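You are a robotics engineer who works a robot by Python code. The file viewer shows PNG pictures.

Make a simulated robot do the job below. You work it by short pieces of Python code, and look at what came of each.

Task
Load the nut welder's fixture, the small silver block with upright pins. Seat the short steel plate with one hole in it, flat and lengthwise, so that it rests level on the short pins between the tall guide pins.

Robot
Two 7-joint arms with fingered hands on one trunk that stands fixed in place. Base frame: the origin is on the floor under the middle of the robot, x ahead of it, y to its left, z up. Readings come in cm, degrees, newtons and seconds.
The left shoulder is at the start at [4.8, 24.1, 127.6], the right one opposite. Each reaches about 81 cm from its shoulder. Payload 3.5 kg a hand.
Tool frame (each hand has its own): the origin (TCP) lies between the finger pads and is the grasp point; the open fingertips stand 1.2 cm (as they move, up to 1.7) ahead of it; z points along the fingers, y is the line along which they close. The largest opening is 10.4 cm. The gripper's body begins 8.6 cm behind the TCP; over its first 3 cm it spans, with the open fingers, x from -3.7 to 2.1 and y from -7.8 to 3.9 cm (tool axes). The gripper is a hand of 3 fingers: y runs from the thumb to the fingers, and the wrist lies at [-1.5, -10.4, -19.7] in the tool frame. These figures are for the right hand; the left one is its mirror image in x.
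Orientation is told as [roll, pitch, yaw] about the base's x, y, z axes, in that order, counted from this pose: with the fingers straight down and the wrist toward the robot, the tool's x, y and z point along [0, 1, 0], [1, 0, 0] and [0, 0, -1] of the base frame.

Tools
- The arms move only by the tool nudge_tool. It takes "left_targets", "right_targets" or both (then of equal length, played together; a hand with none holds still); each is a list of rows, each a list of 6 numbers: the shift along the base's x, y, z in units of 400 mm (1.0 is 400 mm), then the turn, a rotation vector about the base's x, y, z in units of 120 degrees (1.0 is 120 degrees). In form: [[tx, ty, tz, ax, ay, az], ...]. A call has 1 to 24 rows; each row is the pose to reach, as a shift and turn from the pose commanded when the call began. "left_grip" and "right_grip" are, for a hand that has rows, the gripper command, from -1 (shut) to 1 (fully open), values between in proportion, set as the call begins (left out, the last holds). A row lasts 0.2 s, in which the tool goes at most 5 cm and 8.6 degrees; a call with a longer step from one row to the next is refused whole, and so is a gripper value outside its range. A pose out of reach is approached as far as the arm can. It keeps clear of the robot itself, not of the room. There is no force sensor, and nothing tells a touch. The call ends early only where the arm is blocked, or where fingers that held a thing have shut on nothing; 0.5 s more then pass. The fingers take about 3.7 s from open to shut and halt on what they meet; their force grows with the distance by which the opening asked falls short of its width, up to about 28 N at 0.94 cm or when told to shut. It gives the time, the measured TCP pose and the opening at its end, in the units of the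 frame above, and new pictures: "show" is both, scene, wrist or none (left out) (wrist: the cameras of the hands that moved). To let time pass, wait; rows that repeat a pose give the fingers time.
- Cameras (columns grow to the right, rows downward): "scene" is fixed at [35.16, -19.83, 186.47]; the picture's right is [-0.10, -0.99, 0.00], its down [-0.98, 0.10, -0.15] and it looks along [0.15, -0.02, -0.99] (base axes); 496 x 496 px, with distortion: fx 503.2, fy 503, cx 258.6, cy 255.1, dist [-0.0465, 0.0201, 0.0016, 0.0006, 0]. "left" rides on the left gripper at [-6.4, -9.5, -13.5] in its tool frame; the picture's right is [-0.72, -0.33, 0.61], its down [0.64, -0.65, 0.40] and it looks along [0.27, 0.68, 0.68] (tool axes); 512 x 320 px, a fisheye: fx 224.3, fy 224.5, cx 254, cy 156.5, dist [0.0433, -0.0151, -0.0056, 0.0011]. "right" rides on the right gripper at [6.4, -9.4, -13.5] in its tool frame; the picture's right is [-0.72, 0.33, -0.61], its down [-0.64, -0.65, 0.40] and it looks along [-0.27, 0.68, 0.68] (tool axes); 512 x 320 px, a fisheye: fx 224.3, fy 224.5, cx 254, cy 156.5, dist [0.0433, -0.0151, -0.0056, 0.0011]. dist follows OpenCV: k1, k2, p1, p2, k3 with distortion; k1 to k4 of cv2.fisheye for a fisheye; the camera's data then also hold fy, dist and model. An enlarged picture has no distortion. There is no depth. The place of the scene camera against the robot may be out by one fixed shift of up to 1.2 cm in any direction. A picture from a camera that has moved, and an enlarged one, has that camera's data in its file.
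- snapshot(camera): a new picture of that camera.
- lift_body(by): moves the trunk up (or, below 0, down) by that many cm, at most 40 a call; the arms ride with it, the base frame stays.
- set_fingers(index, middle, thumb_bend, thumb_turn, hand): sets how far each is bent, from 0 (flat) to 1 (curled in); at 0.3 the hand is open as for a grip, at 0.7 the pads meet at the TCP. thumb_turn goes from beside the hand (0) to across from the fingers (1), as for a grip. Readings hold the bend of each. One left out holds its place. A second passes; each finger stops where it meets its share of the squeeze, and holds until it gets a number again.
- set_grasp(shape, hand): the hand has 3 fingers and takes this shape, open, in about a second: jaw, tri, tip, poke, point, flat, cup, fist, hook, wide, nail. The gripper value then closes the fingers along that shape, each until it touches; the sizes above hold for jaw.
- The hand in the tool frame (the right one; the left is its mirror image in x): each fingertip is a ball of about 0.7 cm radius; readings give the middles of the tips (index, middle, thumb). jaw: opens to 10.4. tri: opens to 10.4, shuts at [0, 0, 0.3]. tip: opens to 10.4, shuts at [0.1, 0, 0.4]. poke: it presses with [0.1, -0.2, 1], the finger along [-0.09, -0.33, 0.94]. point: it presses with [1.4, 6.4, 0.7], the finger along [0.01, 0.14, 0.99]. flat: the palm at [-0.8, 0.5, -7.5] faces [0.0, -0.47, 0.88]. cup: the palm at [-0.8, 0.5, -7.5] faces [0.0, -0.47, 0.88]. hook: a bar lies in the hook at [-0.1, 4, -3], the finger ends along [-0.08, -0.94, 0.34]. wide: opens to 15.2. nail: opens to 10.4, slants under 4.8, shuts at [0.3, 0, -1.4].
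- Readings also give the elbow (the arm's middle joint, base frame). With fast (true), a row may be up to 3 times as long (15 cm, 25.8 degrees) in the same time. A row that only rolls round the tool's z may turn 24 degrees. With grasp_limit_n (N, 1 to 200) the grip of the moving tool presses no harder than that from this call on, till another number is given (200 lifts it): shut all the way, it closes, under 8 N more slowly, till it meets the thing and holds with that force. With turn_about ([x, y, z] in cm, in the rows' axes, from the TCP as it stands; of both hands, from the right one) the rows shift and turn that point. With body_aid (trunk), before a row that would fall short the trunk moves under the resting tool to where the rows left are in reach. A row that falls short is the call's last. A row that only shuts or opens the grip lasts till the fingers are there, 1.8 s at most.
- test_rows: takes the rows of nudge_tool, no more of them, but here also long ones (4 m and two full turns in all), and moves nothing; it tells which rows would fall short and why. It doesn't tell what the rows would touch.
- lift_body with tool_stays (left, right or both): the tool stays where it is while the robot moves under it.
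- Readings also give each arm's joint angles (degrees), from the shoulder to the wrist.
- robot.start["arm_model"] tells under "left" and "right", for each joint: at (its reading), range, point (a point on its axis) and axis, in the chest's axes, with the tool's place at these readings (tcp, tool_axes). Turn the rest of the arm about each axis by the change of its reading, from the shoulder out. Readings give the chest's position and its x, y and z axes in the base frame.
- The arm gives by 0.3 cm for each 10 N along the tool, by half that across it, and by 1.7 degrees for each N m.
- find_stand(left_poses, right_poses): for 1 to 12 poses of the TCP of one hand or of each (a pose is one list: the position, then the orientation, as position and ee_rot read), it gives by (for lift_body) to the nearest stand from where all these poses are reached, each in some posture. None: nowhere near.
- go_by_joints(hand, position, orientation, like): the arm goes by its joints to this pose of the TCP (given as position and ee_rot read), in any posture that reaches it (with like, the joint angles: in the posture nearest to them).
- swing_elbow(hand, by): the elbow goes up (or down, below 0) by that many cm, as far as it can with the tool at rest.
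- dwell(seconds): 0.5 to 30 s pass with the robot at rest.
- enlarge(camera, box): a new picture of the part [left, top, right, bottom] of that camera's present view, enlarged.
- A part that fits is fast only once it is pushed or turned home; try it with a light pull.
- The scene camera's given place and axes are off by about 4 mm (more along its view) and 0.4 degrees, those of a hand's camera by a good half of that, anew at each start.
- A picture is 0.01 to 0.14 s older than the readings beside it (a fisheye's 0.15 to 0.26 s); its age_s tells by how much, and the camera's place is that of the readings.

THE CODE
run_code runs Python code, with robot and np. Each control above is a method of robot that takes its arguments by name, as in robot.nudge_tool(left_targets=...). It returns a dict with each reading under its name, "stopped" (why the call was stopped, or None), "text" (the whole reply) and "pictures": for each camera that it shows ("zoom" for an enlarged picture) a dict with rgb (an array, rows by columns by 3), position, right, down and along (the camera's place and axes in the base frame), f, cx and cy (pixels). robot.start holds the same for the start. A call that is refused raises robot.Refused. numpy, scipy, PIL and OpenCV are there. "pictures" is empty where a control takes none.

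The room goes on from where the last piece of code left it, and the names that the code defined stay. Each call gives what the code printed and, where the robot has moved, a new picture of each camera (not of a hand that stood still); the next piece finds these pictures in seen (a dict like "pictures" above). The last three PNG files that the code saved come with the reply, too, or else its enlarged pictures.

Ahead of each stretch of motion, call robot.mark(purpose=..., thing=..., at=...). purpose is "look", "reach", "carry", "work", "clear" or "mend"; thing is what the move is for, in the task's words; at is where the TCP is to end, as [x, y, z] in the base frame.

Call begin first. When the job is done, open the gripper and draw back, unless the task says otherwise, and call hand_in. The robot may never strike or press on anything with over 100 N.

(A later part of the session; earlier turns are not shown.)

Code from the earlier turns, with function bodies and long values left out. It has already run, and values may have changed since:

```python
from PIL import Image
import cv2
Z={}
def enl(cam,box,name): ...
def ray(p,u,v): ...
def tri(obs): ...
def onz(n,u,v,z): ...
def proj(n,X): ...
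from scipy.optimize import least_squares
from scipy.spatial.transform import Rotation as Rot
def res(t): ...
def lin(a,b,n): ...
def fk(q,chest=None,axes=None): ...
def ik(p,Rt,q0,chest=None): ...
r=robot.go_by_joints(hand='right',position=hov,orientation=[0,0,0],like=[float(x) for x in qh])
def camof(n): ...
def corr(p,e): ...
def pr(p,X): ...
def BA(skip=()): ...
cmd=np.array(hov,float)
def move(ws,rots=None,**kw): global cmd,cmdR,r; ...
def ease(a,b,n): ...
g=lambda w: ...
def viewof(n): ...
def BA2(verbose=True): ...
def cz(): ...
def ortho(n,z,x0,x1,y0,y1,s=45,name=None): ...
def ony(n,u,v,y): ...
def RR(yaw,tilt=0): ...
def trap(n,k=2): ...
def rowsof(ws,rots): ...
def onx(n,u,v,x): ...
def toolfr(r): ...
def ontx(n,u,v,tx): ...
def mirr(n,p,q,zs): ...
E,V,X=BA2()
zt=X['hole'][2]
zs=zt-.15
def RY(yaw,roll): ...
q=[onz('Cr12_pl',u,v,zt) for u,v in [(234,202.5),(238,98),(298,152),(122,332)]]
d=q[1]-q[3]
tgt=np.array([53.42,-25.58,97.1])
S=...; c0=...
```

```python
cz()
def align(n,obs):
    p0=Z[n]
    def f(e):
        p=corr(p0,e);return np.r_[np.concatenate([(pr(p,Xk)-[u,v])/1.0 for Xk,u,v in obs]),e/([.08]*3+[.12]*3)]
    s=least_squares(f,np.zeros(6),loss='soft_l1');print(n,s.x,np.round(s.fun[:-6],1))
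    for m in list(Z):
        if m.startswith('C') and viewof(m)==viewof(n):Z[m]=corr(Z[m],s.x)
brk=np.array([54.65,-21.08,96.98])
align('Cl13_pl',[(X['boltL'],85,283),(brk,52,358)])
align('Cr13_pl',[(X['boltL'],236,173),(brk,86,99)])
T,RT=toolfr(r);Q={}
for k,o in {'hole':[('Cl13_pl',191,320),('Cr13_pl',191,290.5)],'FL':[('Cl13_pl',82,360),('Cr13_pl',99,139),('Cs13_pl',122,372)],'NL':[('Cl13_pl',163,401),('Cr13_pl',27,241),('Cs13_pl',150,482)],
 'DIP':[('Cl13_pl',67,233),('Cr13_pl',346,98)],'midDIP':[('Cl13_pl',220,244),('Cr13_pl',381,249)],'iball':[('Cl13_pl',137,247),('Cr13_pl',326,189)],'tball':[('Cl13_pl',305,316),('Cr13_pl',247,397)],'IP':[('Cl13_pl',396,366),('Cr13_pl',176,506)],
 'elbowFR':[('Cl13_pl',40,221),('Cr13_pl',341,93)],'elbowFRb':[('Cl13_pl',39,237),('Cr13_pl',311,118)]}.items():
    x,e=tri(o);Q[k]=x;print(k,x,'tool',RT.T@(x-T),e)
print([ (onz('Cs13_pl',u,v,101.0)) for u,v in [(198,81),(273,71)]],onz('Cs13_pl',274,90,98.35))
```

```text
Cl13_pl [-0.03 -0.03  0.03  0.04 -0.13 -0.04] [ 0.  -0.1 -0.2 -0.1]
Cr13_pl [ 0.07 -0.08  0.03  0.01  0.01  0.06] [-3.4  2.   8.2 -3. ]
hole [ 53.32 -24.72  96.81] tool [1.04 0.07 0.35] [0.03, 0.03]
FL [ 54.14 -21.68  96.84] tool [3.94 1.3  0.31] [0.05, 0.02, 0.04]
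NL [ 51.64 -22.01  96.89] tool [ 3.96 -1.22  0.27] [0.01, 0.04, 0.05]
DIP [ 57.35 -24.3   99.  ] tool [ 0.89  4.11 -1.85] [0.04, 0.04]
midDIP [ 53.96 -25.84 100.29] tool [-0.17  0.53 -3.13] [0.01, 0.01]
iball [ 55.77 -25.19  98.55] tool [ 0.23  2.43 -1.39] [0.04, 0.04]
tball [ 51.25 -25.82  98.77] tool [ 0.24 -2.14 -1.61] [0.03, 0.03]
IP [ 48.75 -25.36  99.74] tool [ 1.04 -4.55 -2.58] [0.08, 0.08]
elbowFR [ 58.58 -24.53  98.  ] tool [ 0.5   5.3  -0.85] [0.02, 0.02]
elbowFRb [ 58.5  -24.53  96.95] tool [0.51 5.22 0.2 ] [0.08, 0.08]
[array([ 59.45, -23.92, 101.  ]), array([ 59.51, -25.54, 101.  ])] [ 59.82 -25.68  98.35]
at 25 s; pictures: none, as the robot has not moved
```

```python
tgt=np.array([53.47,-25.52,95.85])
robot.mark(purpose='reach',thing='short steel plate with one hole',at=[float(x) for x in tgt])
move(ease(cmd,tgt,4))
enl('right',[200,130,300,240],'r14_pl')
enl('left',[435,130,470,165],'l14_pl')
enl('right',[243,148,288,193],'r14_ix')
```

```text
stopped None t 26.3 cmd [ 53.47 -25.52  95.85]
position [53.5, -25.56, 96.18]
ee_rot [-0.2, 0.1, 8.1]
width 3.24
bend [0.7, 0.93, 0.5, 1.0]
fingertips [[0.2, 2.32, -1.41], [-0.89, -0.45, -4.64], [0.23, -2.38, -1.48]]
joint angles [34.5, 35.5, -26.2, 103.2, 32.4, -78.3, 21.9]
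r14_pl {'position': array([ 43.11, -20.64, 109.61]), 'right': array([ 0.42, -0.67,  0.61]), 'down': array([-0.56, -0.73, -0.4 ]), 'along': array([ 0.71, -0.17, -0.68]), 'f': 992.6, 'cx': 275.2, 'cy': 119.7, 'age_s': 0.206, 'rgb': (512, 512, 3)}
l14_pl {'position': array([ 42.32,  -6.16, 144.17]), 'right': array([-0.33, -0.72, -0.61]), 'down': array([-0.65,  0.64, -0.4 ]), 'along': array([ 0.68,  0.27, -0.68]), 'f': 1385.1, 'cx': -1402.5, 'cy': 335.6, 'age_s': 0.189, 'rgb': (512, 512, 3)}
r14_ix {'position': array([ 43.11, -20.64, 109.61]), 'right': array([ 0.42, -0.67,  0.61]), 'down': array([-0.56, -0.73, -0.4 ]), 'along': array([ 0.71, -0.17, -0.68]), 'f': 1910.0, 'cx': 156.1, 'cy': 135.1, 'age_s': 0.206, 'rgb': (512, 512, 3)}
at 26 s; pictures: scene, right, r14_pl.png, l14_pl.png, r14_ix.png
```

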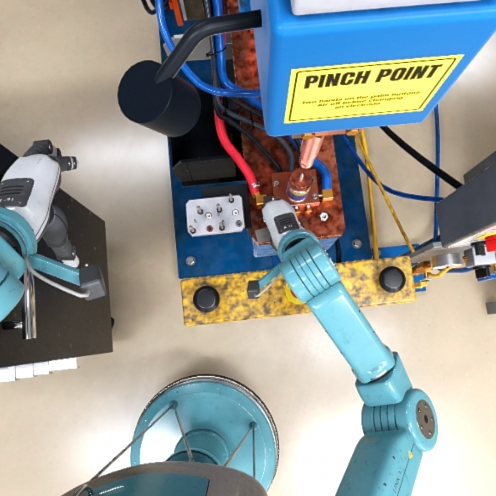

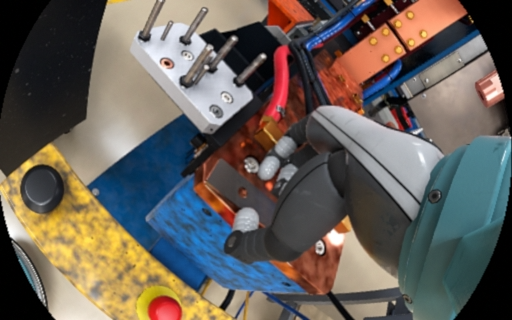

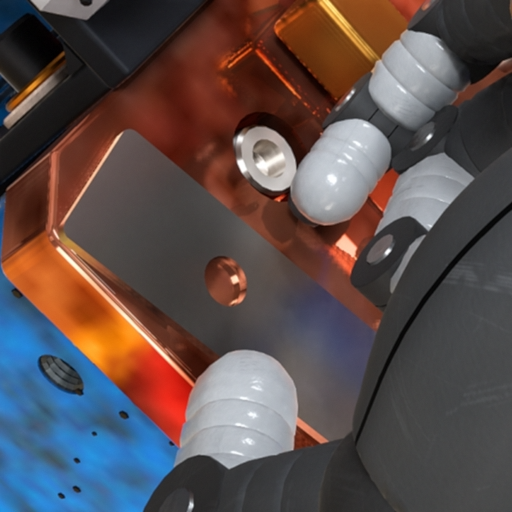

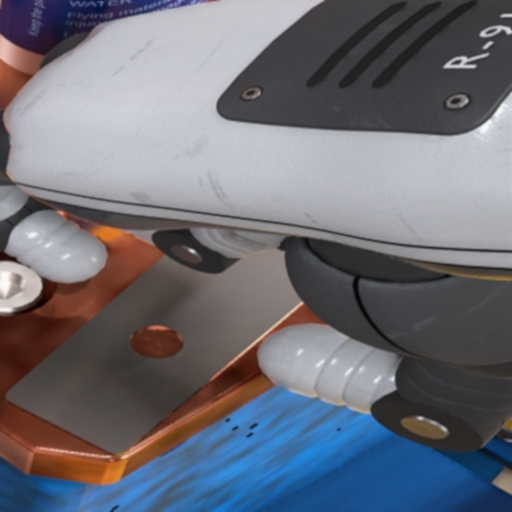

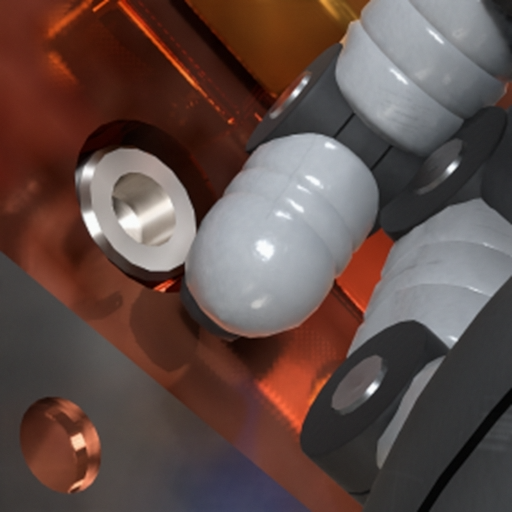

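```python
s=robot.snapshot(camera='right')
cz()
align('Cr14_pl',[(X['boltL'],266,160),(Q['hole']-[0,0,0],226,281),(Q['FL'],128,125),(Q['NL'],60,229)])
align('Cl14_pl',[(Q['hole'],157,341),(Q['FL'],1,398),(Q['NL'],117,457)])
T,RT=toolfr(r)
for k,o in {'midDIP':[('Cl14_pl',185,254),('Cr14_pl',381,249)],'iball':[('Cl14_pl',71,254),('Cr14_pl',326,189)],'IP':[('Cl14_pl',425,427),('Cr14_pl',176,506)]}.items():
    x,e=tri(o);print(k,x,x-Q[k],e)
print(mirr('Cr14_ix',(181,290),(133,325),zs),mirr('Cr14_ix',(200,326),(158,362),zs))
im=cv2.resize(Z['r14_ix']['rgb'][230:420,100:330],None,fx=4,fy=4,interpolation=cv2.INTER_CUBIC)
Image.fromarray(np.clip((im.astype(float)-20)*1.9,0,255).astype(np.uint8)).save('c1.png')
im=cv2.resize(Z['l14_pl']['rgb'][290:430,200:380],None,fx=5,fy=5,interpolation=cv2.INTER_CUBIC)
Image.fromarray(np.clip((im.astype(float)-10)*1.4,0,255).astype(np.uint8)).save('c2.png')
enl('scene',[255,180,295,220],'s14_pl')
```

```text
Cr14_pl [ 0.1  -0.29  0.02  0.03  0.02  0.01] [-2.2  2.   0.7 -0.5  1.2 -1.4 -0.4  0.2]
Cl14_pl [-0.02 -0.05  0.04  0.06 -0.14 -0.07] [-1.2  1.9  0.1 -1.5  0.7 -0.3]
midDIP [ 53.98 -25.73  99.36] [ 0.03  0.11 -0.93] [0.01, 0.01]
iball [ 55.85 -25.12  97.58] [ 0.08  0.07 -0.97] [0.06, 0.06]
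IP [ 48.81 -25.27  98.71] [ 0.06  0.09 -1.04] [0.05, 0.05]
(array([ 55.52, -24.81,  96.95]), np.float64(0.41), np.float64(0.03)) (array([ 55.4 , -25.21,  96.92]), np.float64(0.37), np.float64(0.06))
s14_pl {'position': array([ 35.16, -19.83, 186.47]), 'right': array([-0.1 , -0.99,  0.  ]), 'down': array([-0.98,  0.1 , -0.15]), 'along': array([ 0.15, -0.02, -0.99]), 'f': 6220.8, 'cx': 44.7, 'cy': 930.7, 'age_s': 0.094, 'rgb': (496, 496, 3)}
at 26 s; pictures: c1.png, c2.png, s14_pl.png
```

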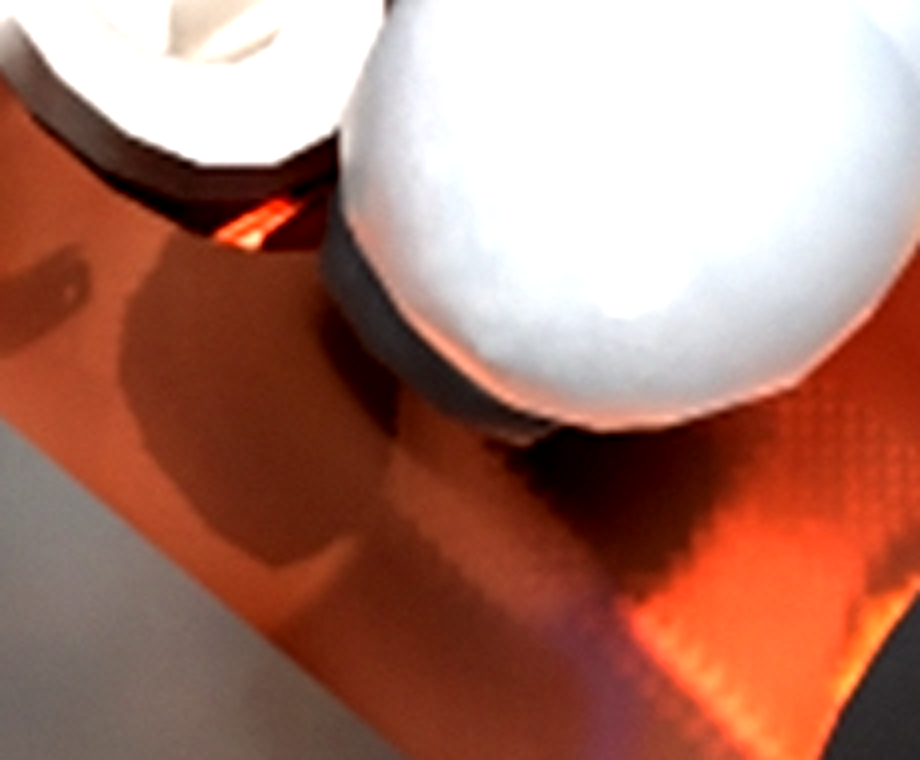

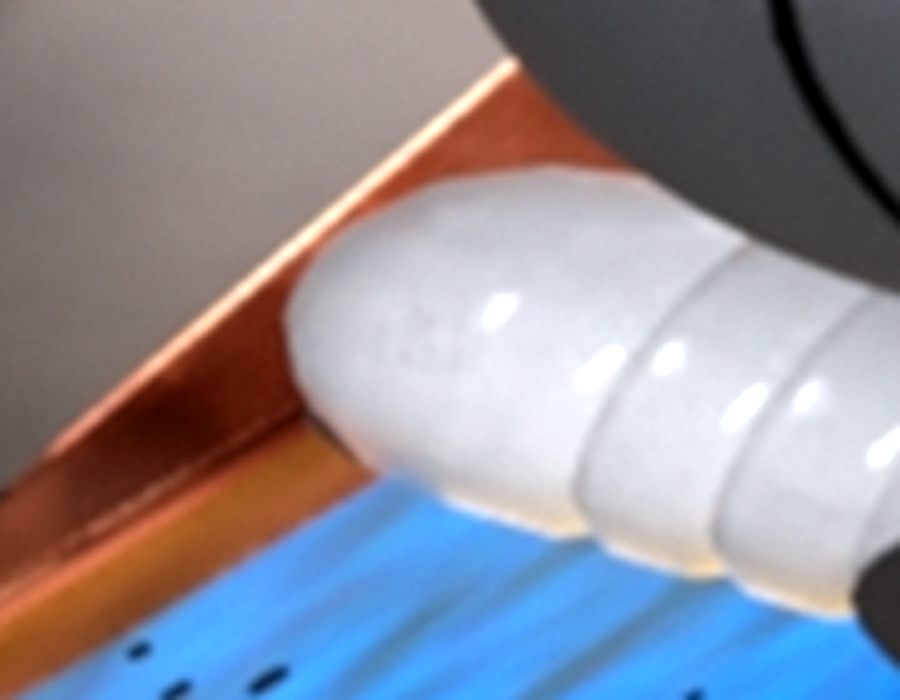

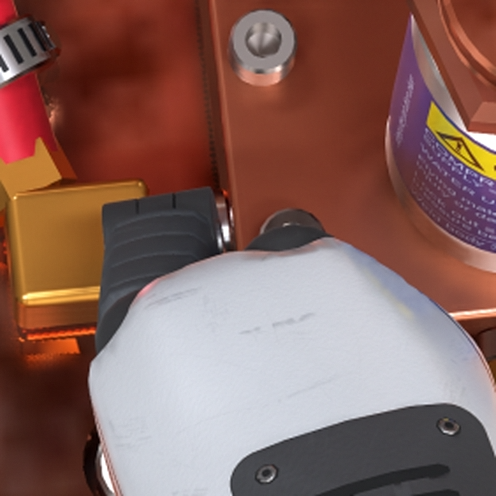

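```python
def enlc(cam,box,name,ref):
    p=enl(cam,box,name);q=dict(p)
    for k in ('position','right','down','along'):q[k]=Z[ref][k]
    Z['C'+name]=q
enlc('right',[218,195,258,235],'r14_th','Cr14_pl')
enlc('right',[255,115,305,165],'r14_kn','Cr14_pl')
enlc('left',[420,125,452,157],'l14_kn','Cl14_pl')
```

```text
r14_th {'position': array([ 43.11, -20.64, 109.61]), 'right': array([ 0.42, -0.67,  0.61]), 'down': array([-0.56, -0.73, -0.4 ]), 'along': array([ 0.71, -0.17, -0.68]), 'f': 1910.0, 'cx': 398.1, 'cy': -258.9, 'age_s': 0.206, 'rgb': (512, 512, 3)}
r14_kn {'position': array([ 43.11, -20.64, 109.61]), 'right': array([ 0.42, -0.67,  0.61]), 'down': array([-0.56, -0.73, -0.4 ]), 'along': array([ 0.71, -0.17, -0.68]), 'f': 1910.0, 'cx': 28.9, 'cy': 400.3, 'age_s': 0.206, 'rgb': (512, 512, 3)}
l14_kn {'position': array([ 42.32,  -6.16, 144.17]), 'right': array([-0.33, -0.72, -0.61]), 'down': array([-0.65,  0.64, -0.4 ]), 'along': array([ 0.68,  0.27, -0.68]), 'f': 1754.8, 'cx': -1561.0, 'cy': 418.3, 'age_s': 0.189, 'rgb': (512, 512, 3)}
at 26 s; pictures: r14_th.png, r14_kn.png, l14_kn.png
```

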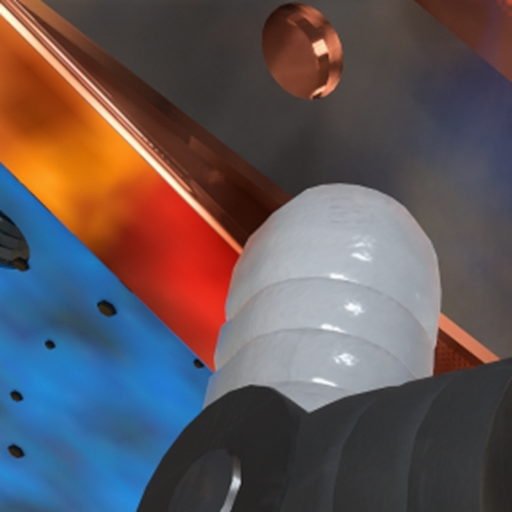

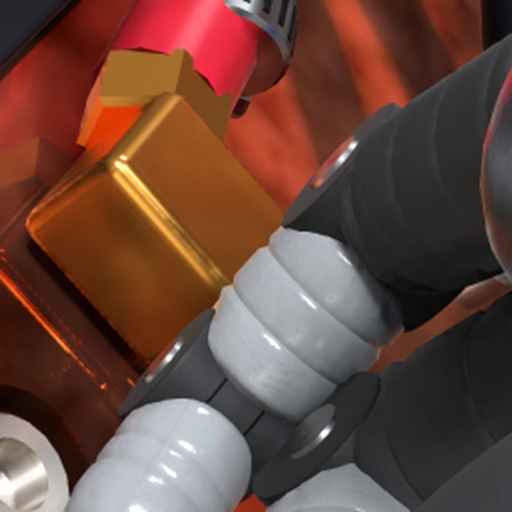

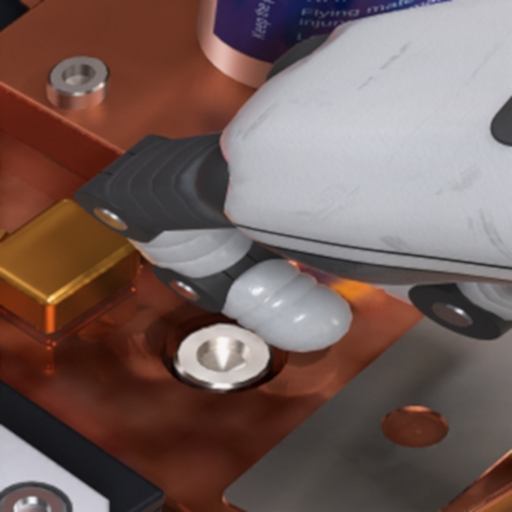

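```python
for k,o in {'PIP':[('Cl14_kn',110,218),('Cr14_kn',335,164)],'DIP':[('Cl14_kn',183,290),('Cr14_kn',165,361)],'elbFL':[('Cl14_kn',50,303),('Cr14_kn',118,163)],'iball':[('Cl14_kn',309,317),('Cr14_ix',260,262)],'hole':[('Cl14_kn',415,426),('Cr14_ix',61,445)],'tball':[('Cl14_pl',300,355),('Cr14_th',334,290)]}.items():
    x,e=tri(o);print(k,x,'tool',RT.T@(x-T),e)
tgt=cmd+[-0.04,0,-0.25]
robot.mark(purpose='reach',thing='short steel plate with one hole',at=[float(x) for x in tgt])
move([tgt])
enl('right',[200,130,300,240],'r15_pl')
enl('left',[435,130,470,165],'l15_pl')
enl('right',[243,148,288,193],'r15_ix')
```

```text
PIP [ 58.65 -23.83 100.21] tool [ 0.97  5.34 -4.04] [0.0, 0.0]
DIP [ 57.42 -24.24  98.03] tool [ 0.75  4.06 -1.86] [0.01, 0.01]
elbFL [ 58.6  -22.54  98.32] tool [ 2.27  5.47 -2.16] [0.02, 0.02]
iball [ 55.72 -25.04  97.82] tool [ 0.2   2.27 -1.64] [0.05, 0.05]
hole [ 53.32 -24.74  96.79] tool [ 0.84 -0.06 -0.61] [0.02, 0.02]
tball [ 51.39 -25.87  97.4 ] tool [-0.02 -2.13 -1.22] [0.01, 0.01]
stopped None t 26.7 cmd [ 53.43 -25.52  95.6 ]
position [53.32, -25.58, 95.87]
ee_rot [-0.3, 0.0, 8.0]
width 3.23
bend [0.7, 0.93, 0.5, 1.0]
fingertips [[0.2, 2.32, -1.41], [-0.89, -0.45, -4.64], [0.23, -2.38, -1.48]]
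joint angles [34.1, 35.5, -26.2, 103.2, 32.1, -77.8, 21.9]
r15_pl {'position': array([ 43.02, -20.49, 109.45]), 'right': array([ 0.42, -0.66,  0.62]), 'down': array([-0.56, -0.73, -0.4 ]), 'along': array([ 0.72, -0.17, -0.68]), 'f': 992.6, 'cx': 275.2, 'cy': 119.7, 'age_s': 0.189, 'rgb': (512, 512, 3)}
l15_pl {'position': array([ 42.34,  -6.11, 144.16]), 'right': array([-0.33, -0.72, -0.61]), 'down': array([-0.65,  0.64, -0.41]), 'along': array([ 0.68,  0.27, -0.68]), 'f': 1385.1, 'cx': -1402.5, 'cy': 335.6, 'age_s': 0.205, 'rgb': (512, 512, 3)}
r15_ix {'position': array([ 43.02, -20.49, 109.45]), 'right': array([ 0.42, -0.66,  0.62]), 'down': array([-0.56, -0.73, -0.4 ]), 'along': array([ 0.72, -0.17, -0.68]), 'f': 1910.0, 'cx': 156.1, 'cy': 135.1, 'age_s': 0.189, 'rgb': (512, 512, 3)}
at 27 s; pictures: scene, r15_pl.png, l15_pl.png, r15_ix.png
```

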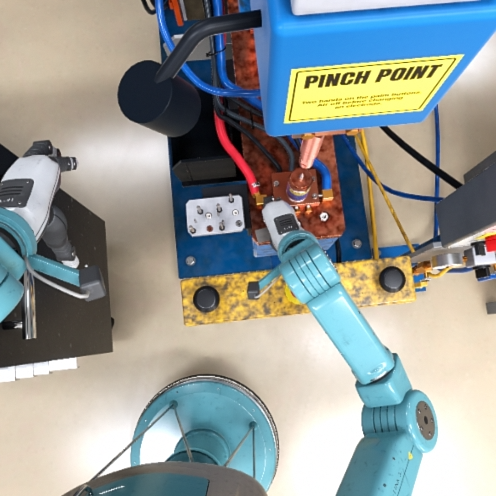

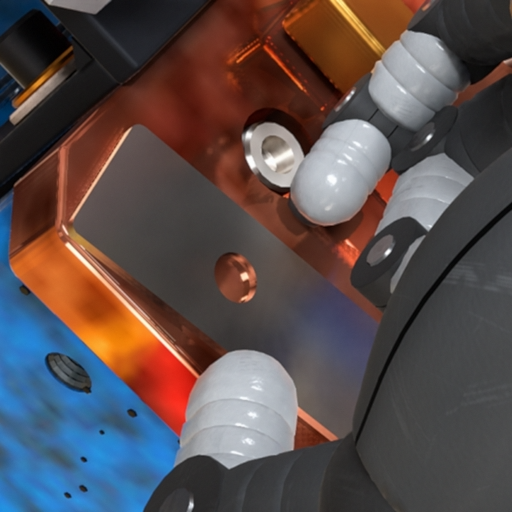

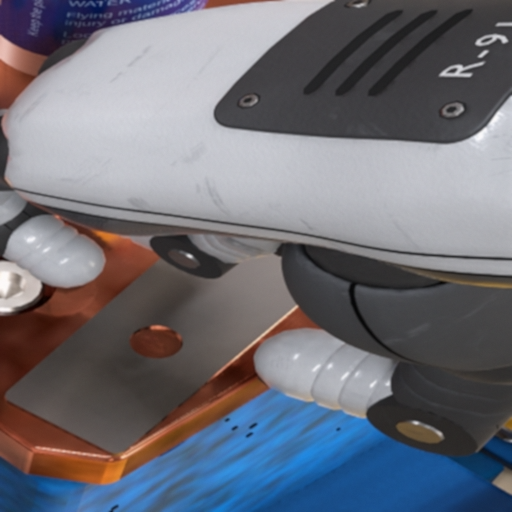

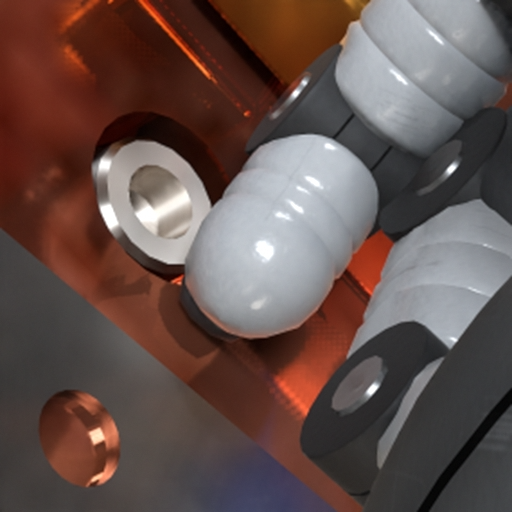

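```python
tgt=cmd+[0.03,0,-0.3]
robot.mark(purpose='reach',thing='short steel plate with one hole',at=[float(x) for x in tgt])
move([tgt])
enl('right',[200,130,300,240],'r16_pl')
enl('left',[435,130,470,165],'l16_pl')
enl('right',[243,148,288,193],'r16_ix')
```

```text
stopped None t 27.2 cmd [ 53.46 -25.52  95.3 ]
position [53.41, -25.51, 95.88]
ee_rot [-0.2, -0.6, 8.1]
width 3.23
bend [0.7, 0.93, 0.5, 1.0]
fingertips [[0.2, 2.32, -1.41], [-0.89, -0.45, -4.64], [0.23, -2.38, -1.48]]
joint angles [33.8, 35.5, -26.2, 103.2, 31.9, -77.2, 22.0]
r16_pl {'position': array([ 43.11, -20.57, 109.21]), 'right': array([ 0.42, -0.67,  0.62]), 'down': array([-0.55, -0.73, -0.41]), 'along': array([ 0.72, -0.17, -0.67]), 'f': 992.6, 'cx': 275.2, 'cy': 119.7, 'age_s': 0.205, 'rgb': (512, 512, 3)}
l16_pl {'position': array([ 42.19,  -6.15, 144.28]), 'right': array([-0.32, -0.72, -0.61]), 'down': array([-0.65,  0.64, -0.41]), 'along': array([ 0.68,  0.27, -0.68]), 'f': 1385.1, 'cx': -1402.5, 'cy': 335.6, 'age_s': 0.188, 'rgb': (512, 512, 3)}
r16_ix {'position': array([ 43.11, -20.57, 109.21]), 'right': array([ 0.42, -0.67,  0.62]), 'down': array([-0.55, -0.73, -0.41]), 'along': array([ 0.72, -0.17, -0.67]), 'f': 1910.0, 'cx': 156.1, 'cy': 135.1, 'age_s': 0.205, 'rgb': (512, 512, 3)}
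at 27 s; pictures: scene, r16_pl.png, l16_pl.png, r16_ix.png
```

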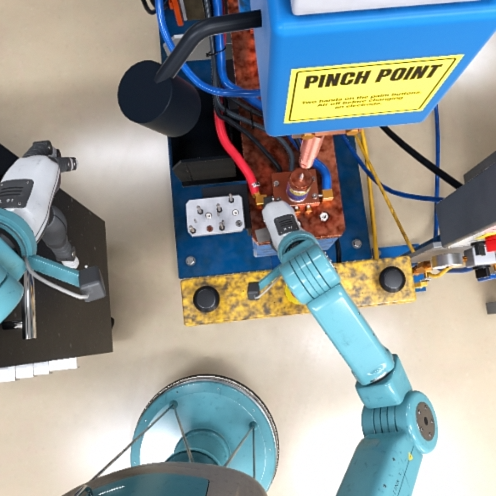

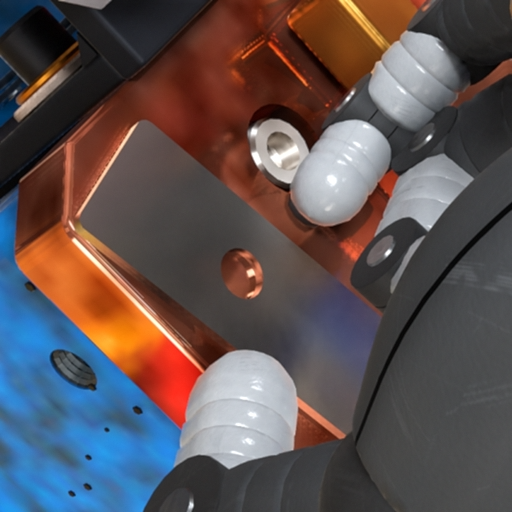

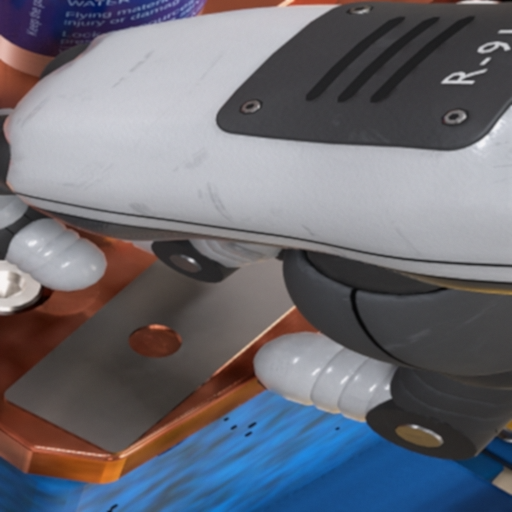

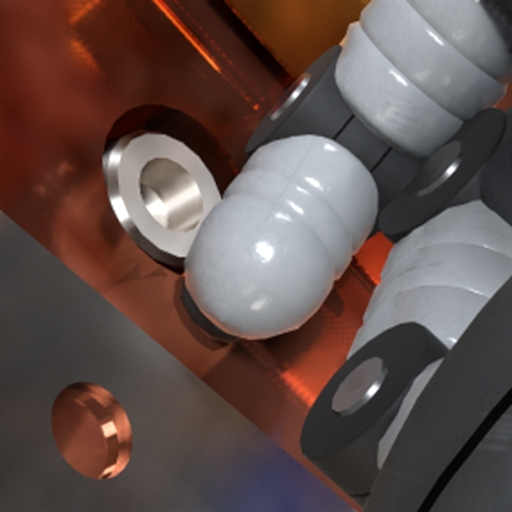

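```python
robot.mark(purpose='reach',thing='short steel plate with one hole',at=[float(x) for x in cmd])
move([cmd],right_grip=g(1.3),grasp_limit_n=5)
enl('right',[200,130,300,240],'r17_pl')
enl('left',[435,130,470,165],'l17_pl')
enl('right',[235,155,285,205],'r17_ix')
```

```text
stopped None t 28.5 cmd [ 53.46 -25.52  95.3 ]
position [53.44, -25.5, 95.84]
ee_rot [-0.2, -0.2, 8.2]
width 2.18
bend [0.72, 0.96, 0.5, 1.0]
fingertips [[0.35, 1.81, -1.39], [-0.91, -0.43, -5.26], [0.19, -1.89, -1.52]]
joint angles [34.1, 35.4, -26.3, 102.9, 32.1, -77.6, 21.8]
r17_pl {'position': array([ 43.21, -20.55, 109.26]), 'right': array([ 0.42, -0.66,  0.62]), 'down': array([-0.55, -0.73, -0.4 ]), 'along': array([ 0.72, -0.17, -0.68]), 'f': 992.6, 'cx': 275.2, 'cy': 119.7, 'age_s': 0.188, 'rgb': (512, 512, 3)}
l17_pl {'position': array([ 42.24,  -6.14, 144.26]), 'right': array([-0.32, -0.72, -0.61]), 'down': array([-0.65,  0.64, -0.41]), 'along': array([ 0.68,  0.27, -0.68]), 'f': 1385.1, 'cx': -1402.5, 'cy': 335.6, 'age_s': 0.204, 'rgb': (512, 512, 3)}
r17_ix {'position': array([ 43.21, -20.55, 109.26]), 'right': array([ 0.42, -0.66,  0.62]), 'down': array([-0.55, -0.73, -0.4 ]), 'along': array([ 0.72, -0.17, -0.68]), 'f': 1910.0, 'cx': 203.0, 'cy': 52.1, 'age_s': 0.188, 'rgb': (512, 512, 3)}
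at 29 s; pictures: scene, right, r17_pl.png, l17_pl.png, r17_ix.png
```

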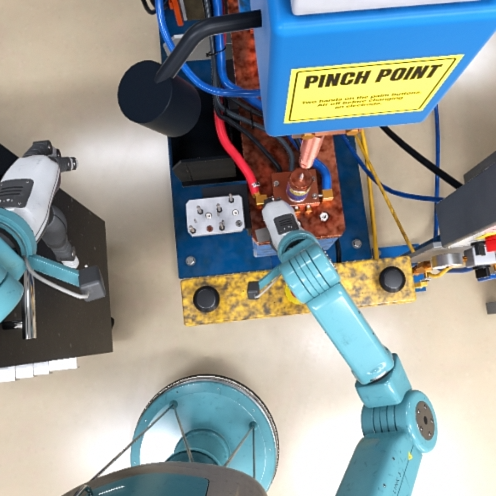

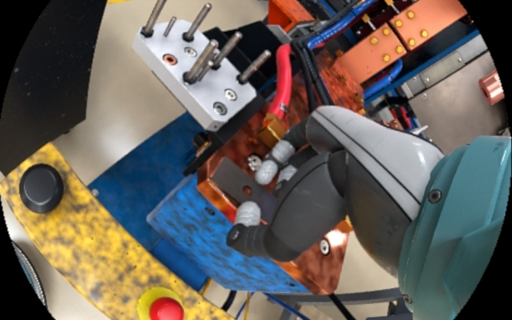

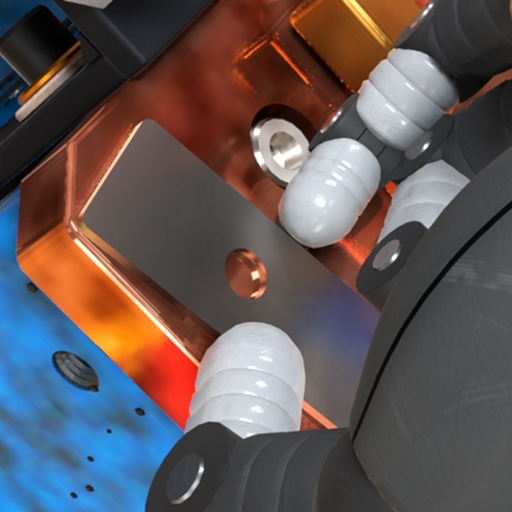

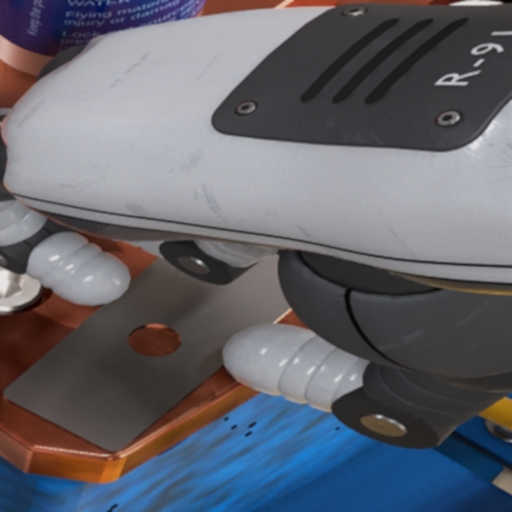

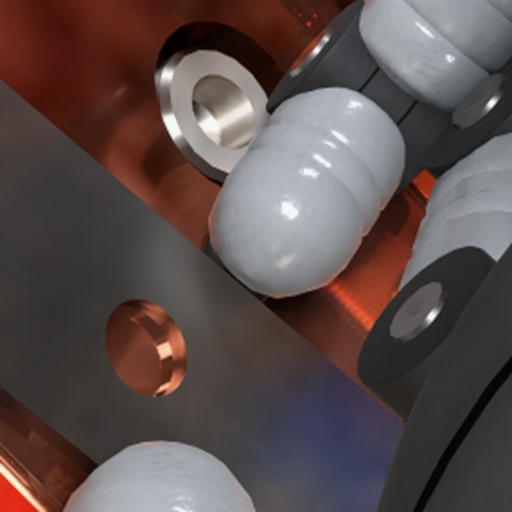

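```python
tgt=cmd+[0,0,1.2]
robot.mark(purpose='carry',thing='short steel plate with one hole',at=[float(x) for x in tgt])
move(ease(cmd,tgt,4))
enl('right',[200,130,300,240],'r18_pl')
enl('left',[430,122,485,177],'l18_pl')
enl('right',[235,155,285,205],'r18_ix')
```

```text
stopped None t 29.7 cmd [ 53.46 -25.52  96.5 ]
position [53.52, -25.5, 96.6]
ee_rot [0.0, 0.1, 8.0]
width 1.91
bend [0.72, 1.0, 0.5, 1.0]
fingertips [[0.33, 1.6, -1.27], [-0.9, -0.3, -5.66], [0.33, -1.95, -1.42]]
joint angles [35.0, 35.5, -26.1, 103.5, 32.8, -79.1, 21.9]
r18_pl {'position': array([ 43.29, -20.51, 110.09]), 'right': array([ 0.43, -0.66,  0.61]), 'down': array([-0.56, -0.73, -0.4 ]), 'along': array([ 0.71, -0.17, -0.68]), 'f': 992.6, 'cx': 275.2, 'cy': 119.7, 'age_s': 0.187, 'rgb': (512, 512, 3)}
l18_pl {'position': array([ 42.29,  -6.21, 144.12]), 'right': array([-0.32, -0.72, -0.61]), 'down': array([-0.65,  0.64, -0.41]), 'along': array([ 0.68,  0.27, -0.68]), 'f': 812.2, 'cx': -787.6, 'cy': 295.7, 'age_s': 0.203, 'rgb': (512, 512, 3)}
r18_ix {'position': array([ 43.29, -20.51, 110.09]), 'right': array([ 0.43, -0.66,  0.61]), 'down': array([-0.56, -0.73, -0.4 ]), 'along': array([ 0.71, -0.17, -0.68]), 'f': 1910.0, 'cx': 203.0, 'cy': 52.1, 'age_s': 0.187, 'rgb': (512, 512, 3)}
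at 30 s; pictures: scene, right, r18_pl.png, l18_pl.png, r18_ix.png
```

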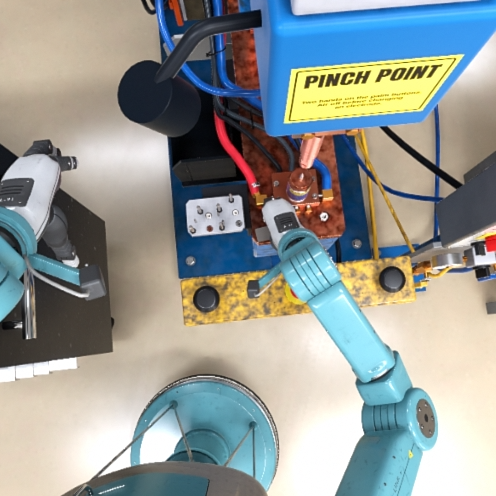

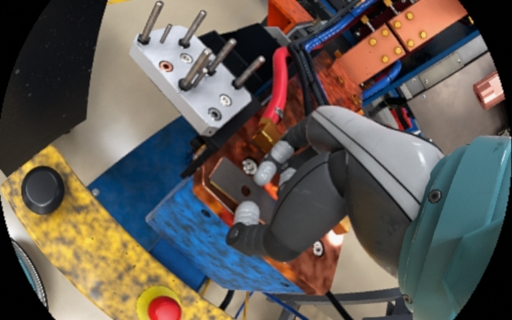

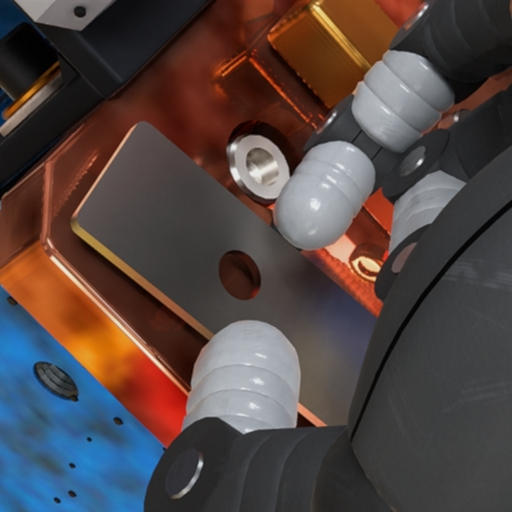

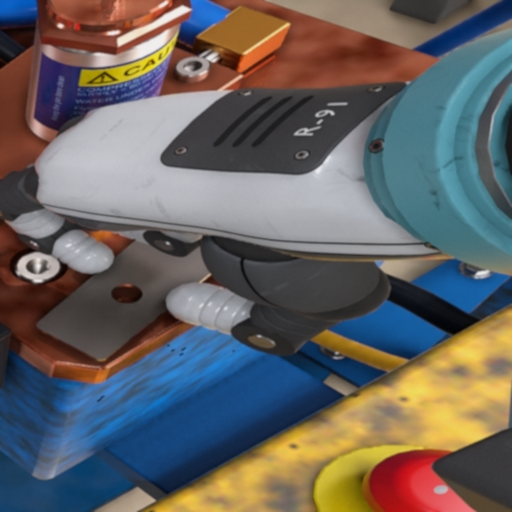

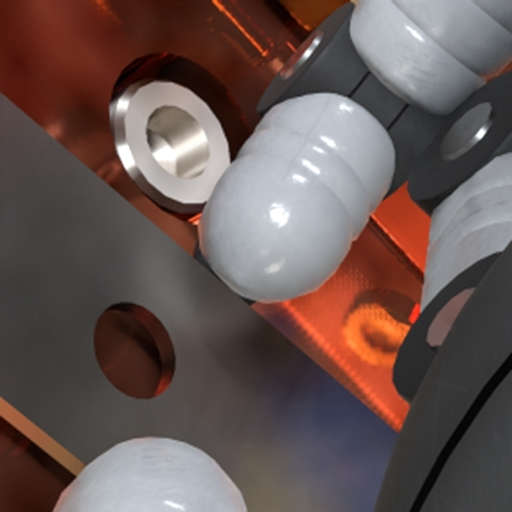

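```python
r=robot.dwell(seconds=2);print(r['stopped'],r['right_position'],r['right_ee_rot'],r['right_width'],r['right_fingertips'])
enl('right',[200,130,300,240],'r19_pl')
enl('left',[430,128,472,170],'l19_pl')
enl('right',[115,0,275,145],'r19_fix')
```

```text
None [53.52, -25.47, 96.61] [-0.1, 0.1, 8.0] 1.91 [[0.27, 1.64, -1.26], [-0.9, -0.3, -5.66], [0.33, -1.95, -1.42]]
r19_pl {'position': array([ 43.28, -20.49, 110.09]), 'right': array([ 0.42, -0.66,  0.61]), 'down': array([-0.56, -0.73, -0.4 ]), 'along': array([ 0.71, -0.17, -0.68]), 'f': 992.6, 'cx': 275.2, 'cy': 119.7, 'age_s': 0.185, 'rgb': (512, 512, 3)}
l19_pl {'position': array([ 42.3 ,  -6.2 , 144.11]), 'right': array([-0.33, -0.72, -0.61]), 'down': array([-0.65,  0.64, -0.41]), 'along': array([ 0.68,  0.27, -0.68]), 'f': 1164.7, 'cx': -1129.3, 'cy': 312.4, 'age_s': 0.201, 'rgb': (512, 512, 3)}
r19_fix {'position': array([ 43.28, -20.49, 110.09]), 'right': array([ 0.42, -0.66,  0.61]), 'down': array([-0.56, -0.73, -0.4 ]), 'along': array([ 0.71, -0.17, -0.68]), 'f': 529.0, 'cx': 453.6, 'cy': 524.7, 'age_s': 0.185, 'rgb': (512, 512, 3)}
at 32 s; pictures: scene, r19_pl.png, l19_pl.png, r19_fix.png
```

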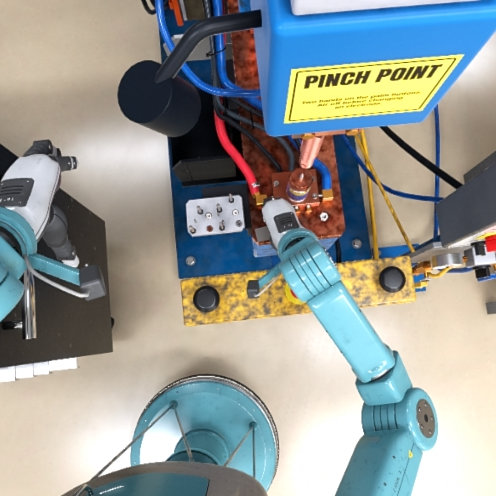

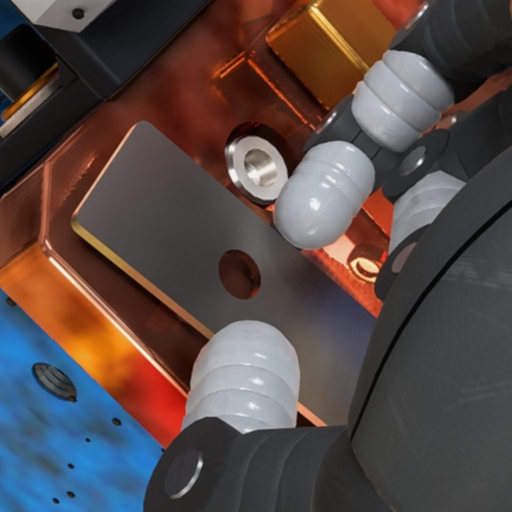

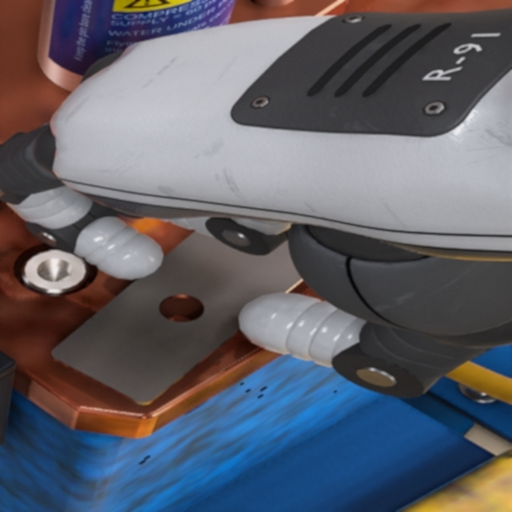

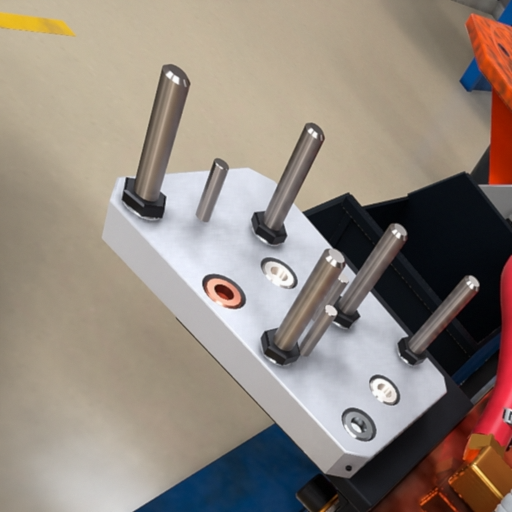

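```python
cz()
def align(n,obs,sp=.12,sr=.2):
    def f(e):
        return np.r_[np.concatenate([(pr(corr(Z[m],e),Xk)-[u,v]) for m,Xk,u,v in obs]),e/([sp]*3+[sr]*3)]
    s=least_squares(f,np.zeros(6),loss='soft_l1');print(n,s.x,np.round(s.fun[:-6],1))
    for m in list(Z):
        if m.startswith('C') and viewof(m)==n:Z[m]=corr(Z[m],s.x)
f='Cr19_fix'
align('r19',[(f,X['T1'],178.5,73),(f,X['T2'],316,129.5),(f,X['T3'],398.5,230.5),(f,X['T4'],335,256.5),(f,X['T5'],472.5,282),(f,X['S1'],222,162.5),(f,X['S3'],331.5,310),(f,X['red'],223.5,291.5),(f,X['w2'],384,390),(f,X['g'],358.5,425),('Cr19_pl',X['boltL'],257,168)])
# the left hand has not moved since the start: align on the bolt
align('l19',[('Cl19_pl',X['boltL'],53,271)],.08,.12)
T,RT=toolfr(r);G={}
for k,o in {'hole':[('Cl19_pl',181.5,307.5),('Cr19_pl',240,274.5)],'FL':[('Cl19_pl',48,354),('Cr19_pl',141,117)],'NL':[('Cl19_pl',146,405),('Cr19_pl',71,219)],
 'midDIP':[('Cl19_pl',235,237),('Cr19_pl',409,257)],'iball':[('Cl19_pl',134,257),('Cr19_pl',309,214)],'IP':[('Cl19_pl',376,377),('Cr19_pl',184,474)]}.items():
    x,e=tri(o);G[k]=x;print(k,x,'tool',RT.T@(x-T),e)
d=onz('Cr19_pl',365,309,G['hole'][2])-onz('Cr19_pl',150,124,G['hole'][2]);print(np.degrees(np.arctan2(d[0],-d[1])))
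d=G['hole']-(G['FL']+G['NL'])/2;print(d,np.degrees(np.arctan2(d[0],-d[1])))
```

```text
r19 [-0.02  0.02  0.01  0.05  0.02 -0.17] [-1.  -0.1 -0.1  0.2  1.2  0.   0.6 -0.1  0.5 -0.2 -0.9  1.3 -0.8  0.6
  0.4  0.1  0.7 -0.6  0.4 -1.3 -0.5 -0. ]
l19 [-0.03  0.01  0.03 -0.01 -0.12  0.01] [-0.1  0. ]
hole [ 53.32 -24.72  97.43] tool [ 0.76 -0.09 -0.82] [0.0, 0.0]
FL [ 54.2  -21.69  97.34] tool [ 3.65  1.19 -0.74] [0.01, 0.01]
NL [ 51.69 -21.98  97.44] tool [ 3.71 -1.33 -0.84] [0.01, 0.01]
midDIP [ 53.34 -25.7  100.57] tool [-0.21 -0.22 -3.96] [0.0, 0.0]
iball [ 54.99 -25.02  97.94] tool [ 0.24  1.52 -1.33] [0.03, 0.03]
IP [ 49.28 -25.17  98.75] tool [ 0.88 -4.16 -2.14] [0.01, 0.01]
7.7351761819322045
[ 0.38 -2.89  0.04] 7.510476880380457
at 32 s; pictures: none, as the robot has not moved
```

```python
print('bin',tri([('Cr1_fix',352,88),('Cr2_fix',386,141),('Cr19_fix',349,193)]),'midPIP',ontx('Cr19_pl',411,160,-0.35))
tgt=np.array([56.55,-14.0,102.35])
B=np.array([cmd,[53.8,-25.4,103.0],[56.4,-22.5,104.0],tgt])
S=trap(13,3)
ws=[(1-s)**3*B[0]+3*s*(1-s)**2*B[1]+3*s*s*(1-s)*B[2]+s**3*B[3] for s in S];print(np.array(ws))
assert all(w[2]>102.2 for w in ws if w[1]>-20.6)
robot.mark(purpose='carry',thing='short steel plate with one hole',at=[float(x) for x in tgt])
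move(ws,[RY(8.4+(0.4-8.4)*s,0) for s in S])
enl('right',[195,125,305,245],'r20_pl')
enl('left',[370,130,450,210],'l20_pl')
enl('scene',[170,170,260,260],'s20_pl')
```

```text
bin (array([69.16, -9.23, 95.62]), [0.01, 0.0, 0.0]) midPIP [-0.35  2.61 -2.93]
[[ 53.49 -25.51  96.98]
 [ 53.57 -25.44  97.87]
 [ 53.75 -25.27  99.06]
 [ 54.07 -24.86 100.39]
 [ 54.45 -24.25 101.43]
 [ 54.86 -23.41 102.19]
 [ 55.29 -22.33 102.71]
 [ 55.69 -20.99 102.99]
 [ 56.05 -19.37 103.05]
 [ 56.33 -17.46 102.9 ]
 [ 56.48 -15.82 102.68]
 [ 56.53 -14.63 102.47]
 [ 56.55 -14.   102.35]]
stopped stopped in row 6 (right hand): the held thing left the tool; the commanded pose is now the measured one t 33.1 cmd [ 56.55 -14.   102.35]
position [54.38, -24.48, 101.49]
ee_rot [-0.1, 0.2, 5.4]
width 1.3
bend [0.73, 0.94, 0.5, 1.0]
fingertips [[0.3, 1.45, -1.37], [-0.89, -0.54, -4.79], [0.3, -1.42, -1.47]]
joint angles [42.1, 33.1, -26.4, 104.7, 32.4, -87.9, 25.5]
r20_pl {'position': array([ 44.34, -18.78, 114.99]), 'right': array([ 0.39, -0.68,  0.62]), 'down': array([-0.59, -0.7 , -0.4 ]), 'along': array([ 0.71, -0.2 , -0.68]), 'f': 904.6, 'cx': 273.7, 'cy': 130.0, 'age_s': 0.188, 'rgb': (512, 512, 3)}
l20_pl {'position': array([ 42.3 ,  -6.18, 144.11]), 'right': array([-0.33, -0.72, -0.61]), 'down': array([-0.65,  0.64, -0.41]), 'along': array([ 0.68,  0.27, -0.68]), 'f': 827.8, 'cx': -465.9, 'cy': 187.2, 'age_s': 0.204, 'rgb': (512, 512, 3)}
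s20_pl {'position': array([ 35.16, -19.83, 186.47]), 'right': array([-0.1 , -0.99,  0.  ]), 'down': array([-0.98,  0.1 , -0.15]), 'along': array([ 0.15, -0.02, -0.99]), 'f': 2763.5, 'cx': 488.4, 'cy': 469.2, 'age_s': 0.109, 'rgb': (496, 496, 3)}
at 33 s; pictures: scene, right, r20_pl.png, l20_pl.png, s20_pl.png
```

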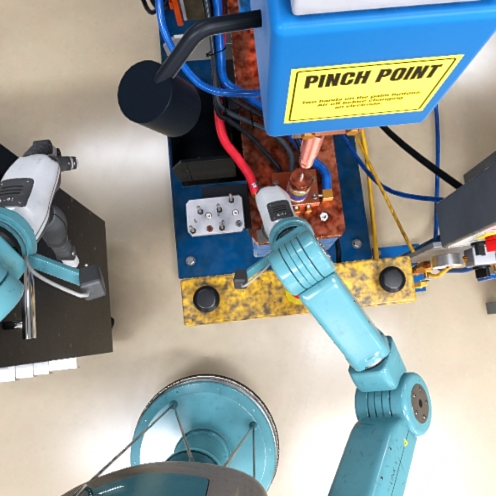

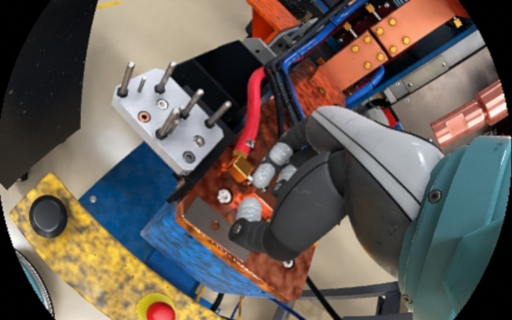

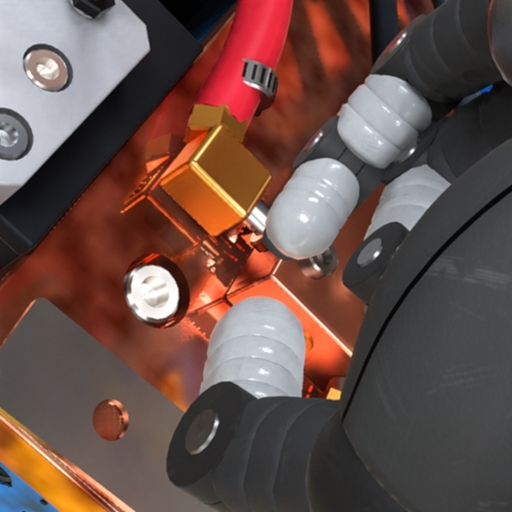

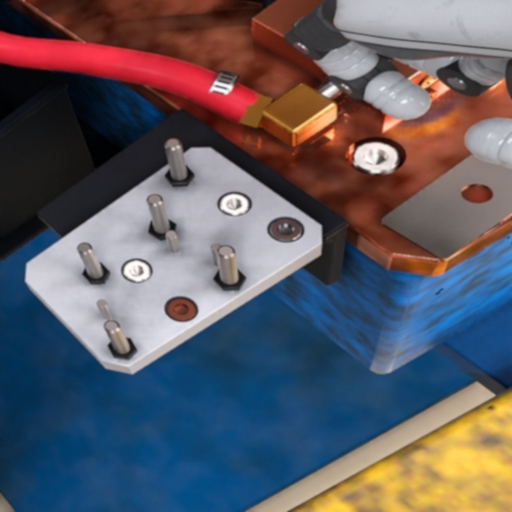

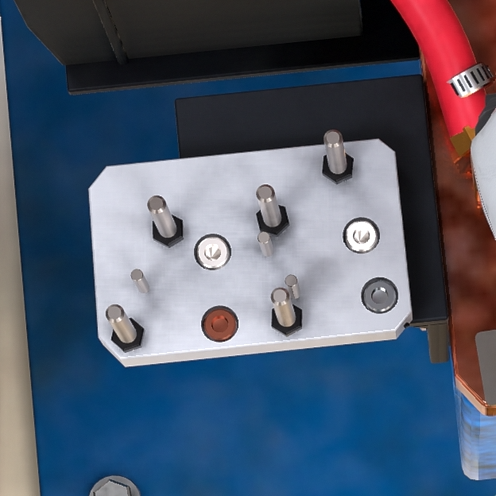

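```python
enl('right',[165,175,245,255],'r20_pl2')
enl('left',[425,128,480,183],'l20_pl2')
enl('right',[105,50,235,180],'r20_fix')
print(r['text'])
```

```text
r20_pl2 {'position': array([ 44.34, -18.78, 114.99]), 'right': array([ 0.39, -0.68,  0.62]), 'down': array([-0.59, -0.7 , -0.4 ]), 'along': array([ 0.71, -0.2 , -0.68]), 'f': 1254.9, 'cx': 559.3, 'cy': -103.6, 'age_s': 0.188, 'rgb': (512, 512, 3)}
l20_pl2 {'position': array([ 42.3 ,  -6.18, 144.11]), 'right': array([-0.33, -0.72, -0.61]), 'down': array([-0.65,  0.64, -0.41]), 'along': array([ 0.68,  0.27, -0.68]), 'f': 868.2, 'cx': -806.6, 'cy': 261.7, 'age_s': 0.204, 'rgb': (512, 512, 3)}
r20_fix {'position': array([ 44.34, -18.78, 114.99]), 'right': array([ 0.39, -0.68,  0.62]), 'down': array([-0.59, -0.7 , -0.4 ]), 'along': array([ 0.71, -0.2 , -0.68]), 'f': 680.1, 'cx': 569.8, 'cy': 418.2, 'age_s': 0.188, 'rgb': (512, 512, 3)}
time: 33.1
left_position: [51.88, 0.23, 130.45]
left_ee_rot: [-0.1, 0.0, 0.0]
left_width: 10.36
left_shape: jaw
left_bend: [0.3, 0.3, 0.3, 0.97]
left_fingertips: [[-0.53, 5.79, 0.22], [1.02, 5.93, 0.39], [0.04, -5.88, 0.16]]
left_joint angles: [106.9, 5.5, -61.5, 79.1, 59.5, -108.3, 62.4]
left_elbow: [33.97, 24.68, 135.26]
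right_position: [54.38, -24.48, 101.49]
right_ee_rot: [-0.1, 0.2, 5.4]
right_width: 1.3
right_shape: nail
right_bend: [0.73, 0.94, 0.5, 1.0]
right_fingertips: [[0.3, 1.45, -1.37], [-0.89, -0.54, -4.79], [0.3, -1.42, -1.47]]
right_joint angles: [42.1, 33.1, -26.4, 104.7, 32.4, -87.9, 25.5]
right_elbow: [22.58, -39.4, 108.64]
right joints allow a turn about the tool's z of: [50.0, -120.0]
trunk travel left (down, up): [-37.2, 38.3]
chest position: [2.82, 0.0, 127.73]
chest axes: [[0.997, 0.0, -0.0775], [0.0, 1.0, -0.0001], [0.0775, 0.0001, 0.997]]
stopped in row 6 (right hand): the held thing left the tool; the commanded pose is now the measured one
at 33 s; pictures: r20_pl2.png, l20_pl2.png, r20_fix.png
```

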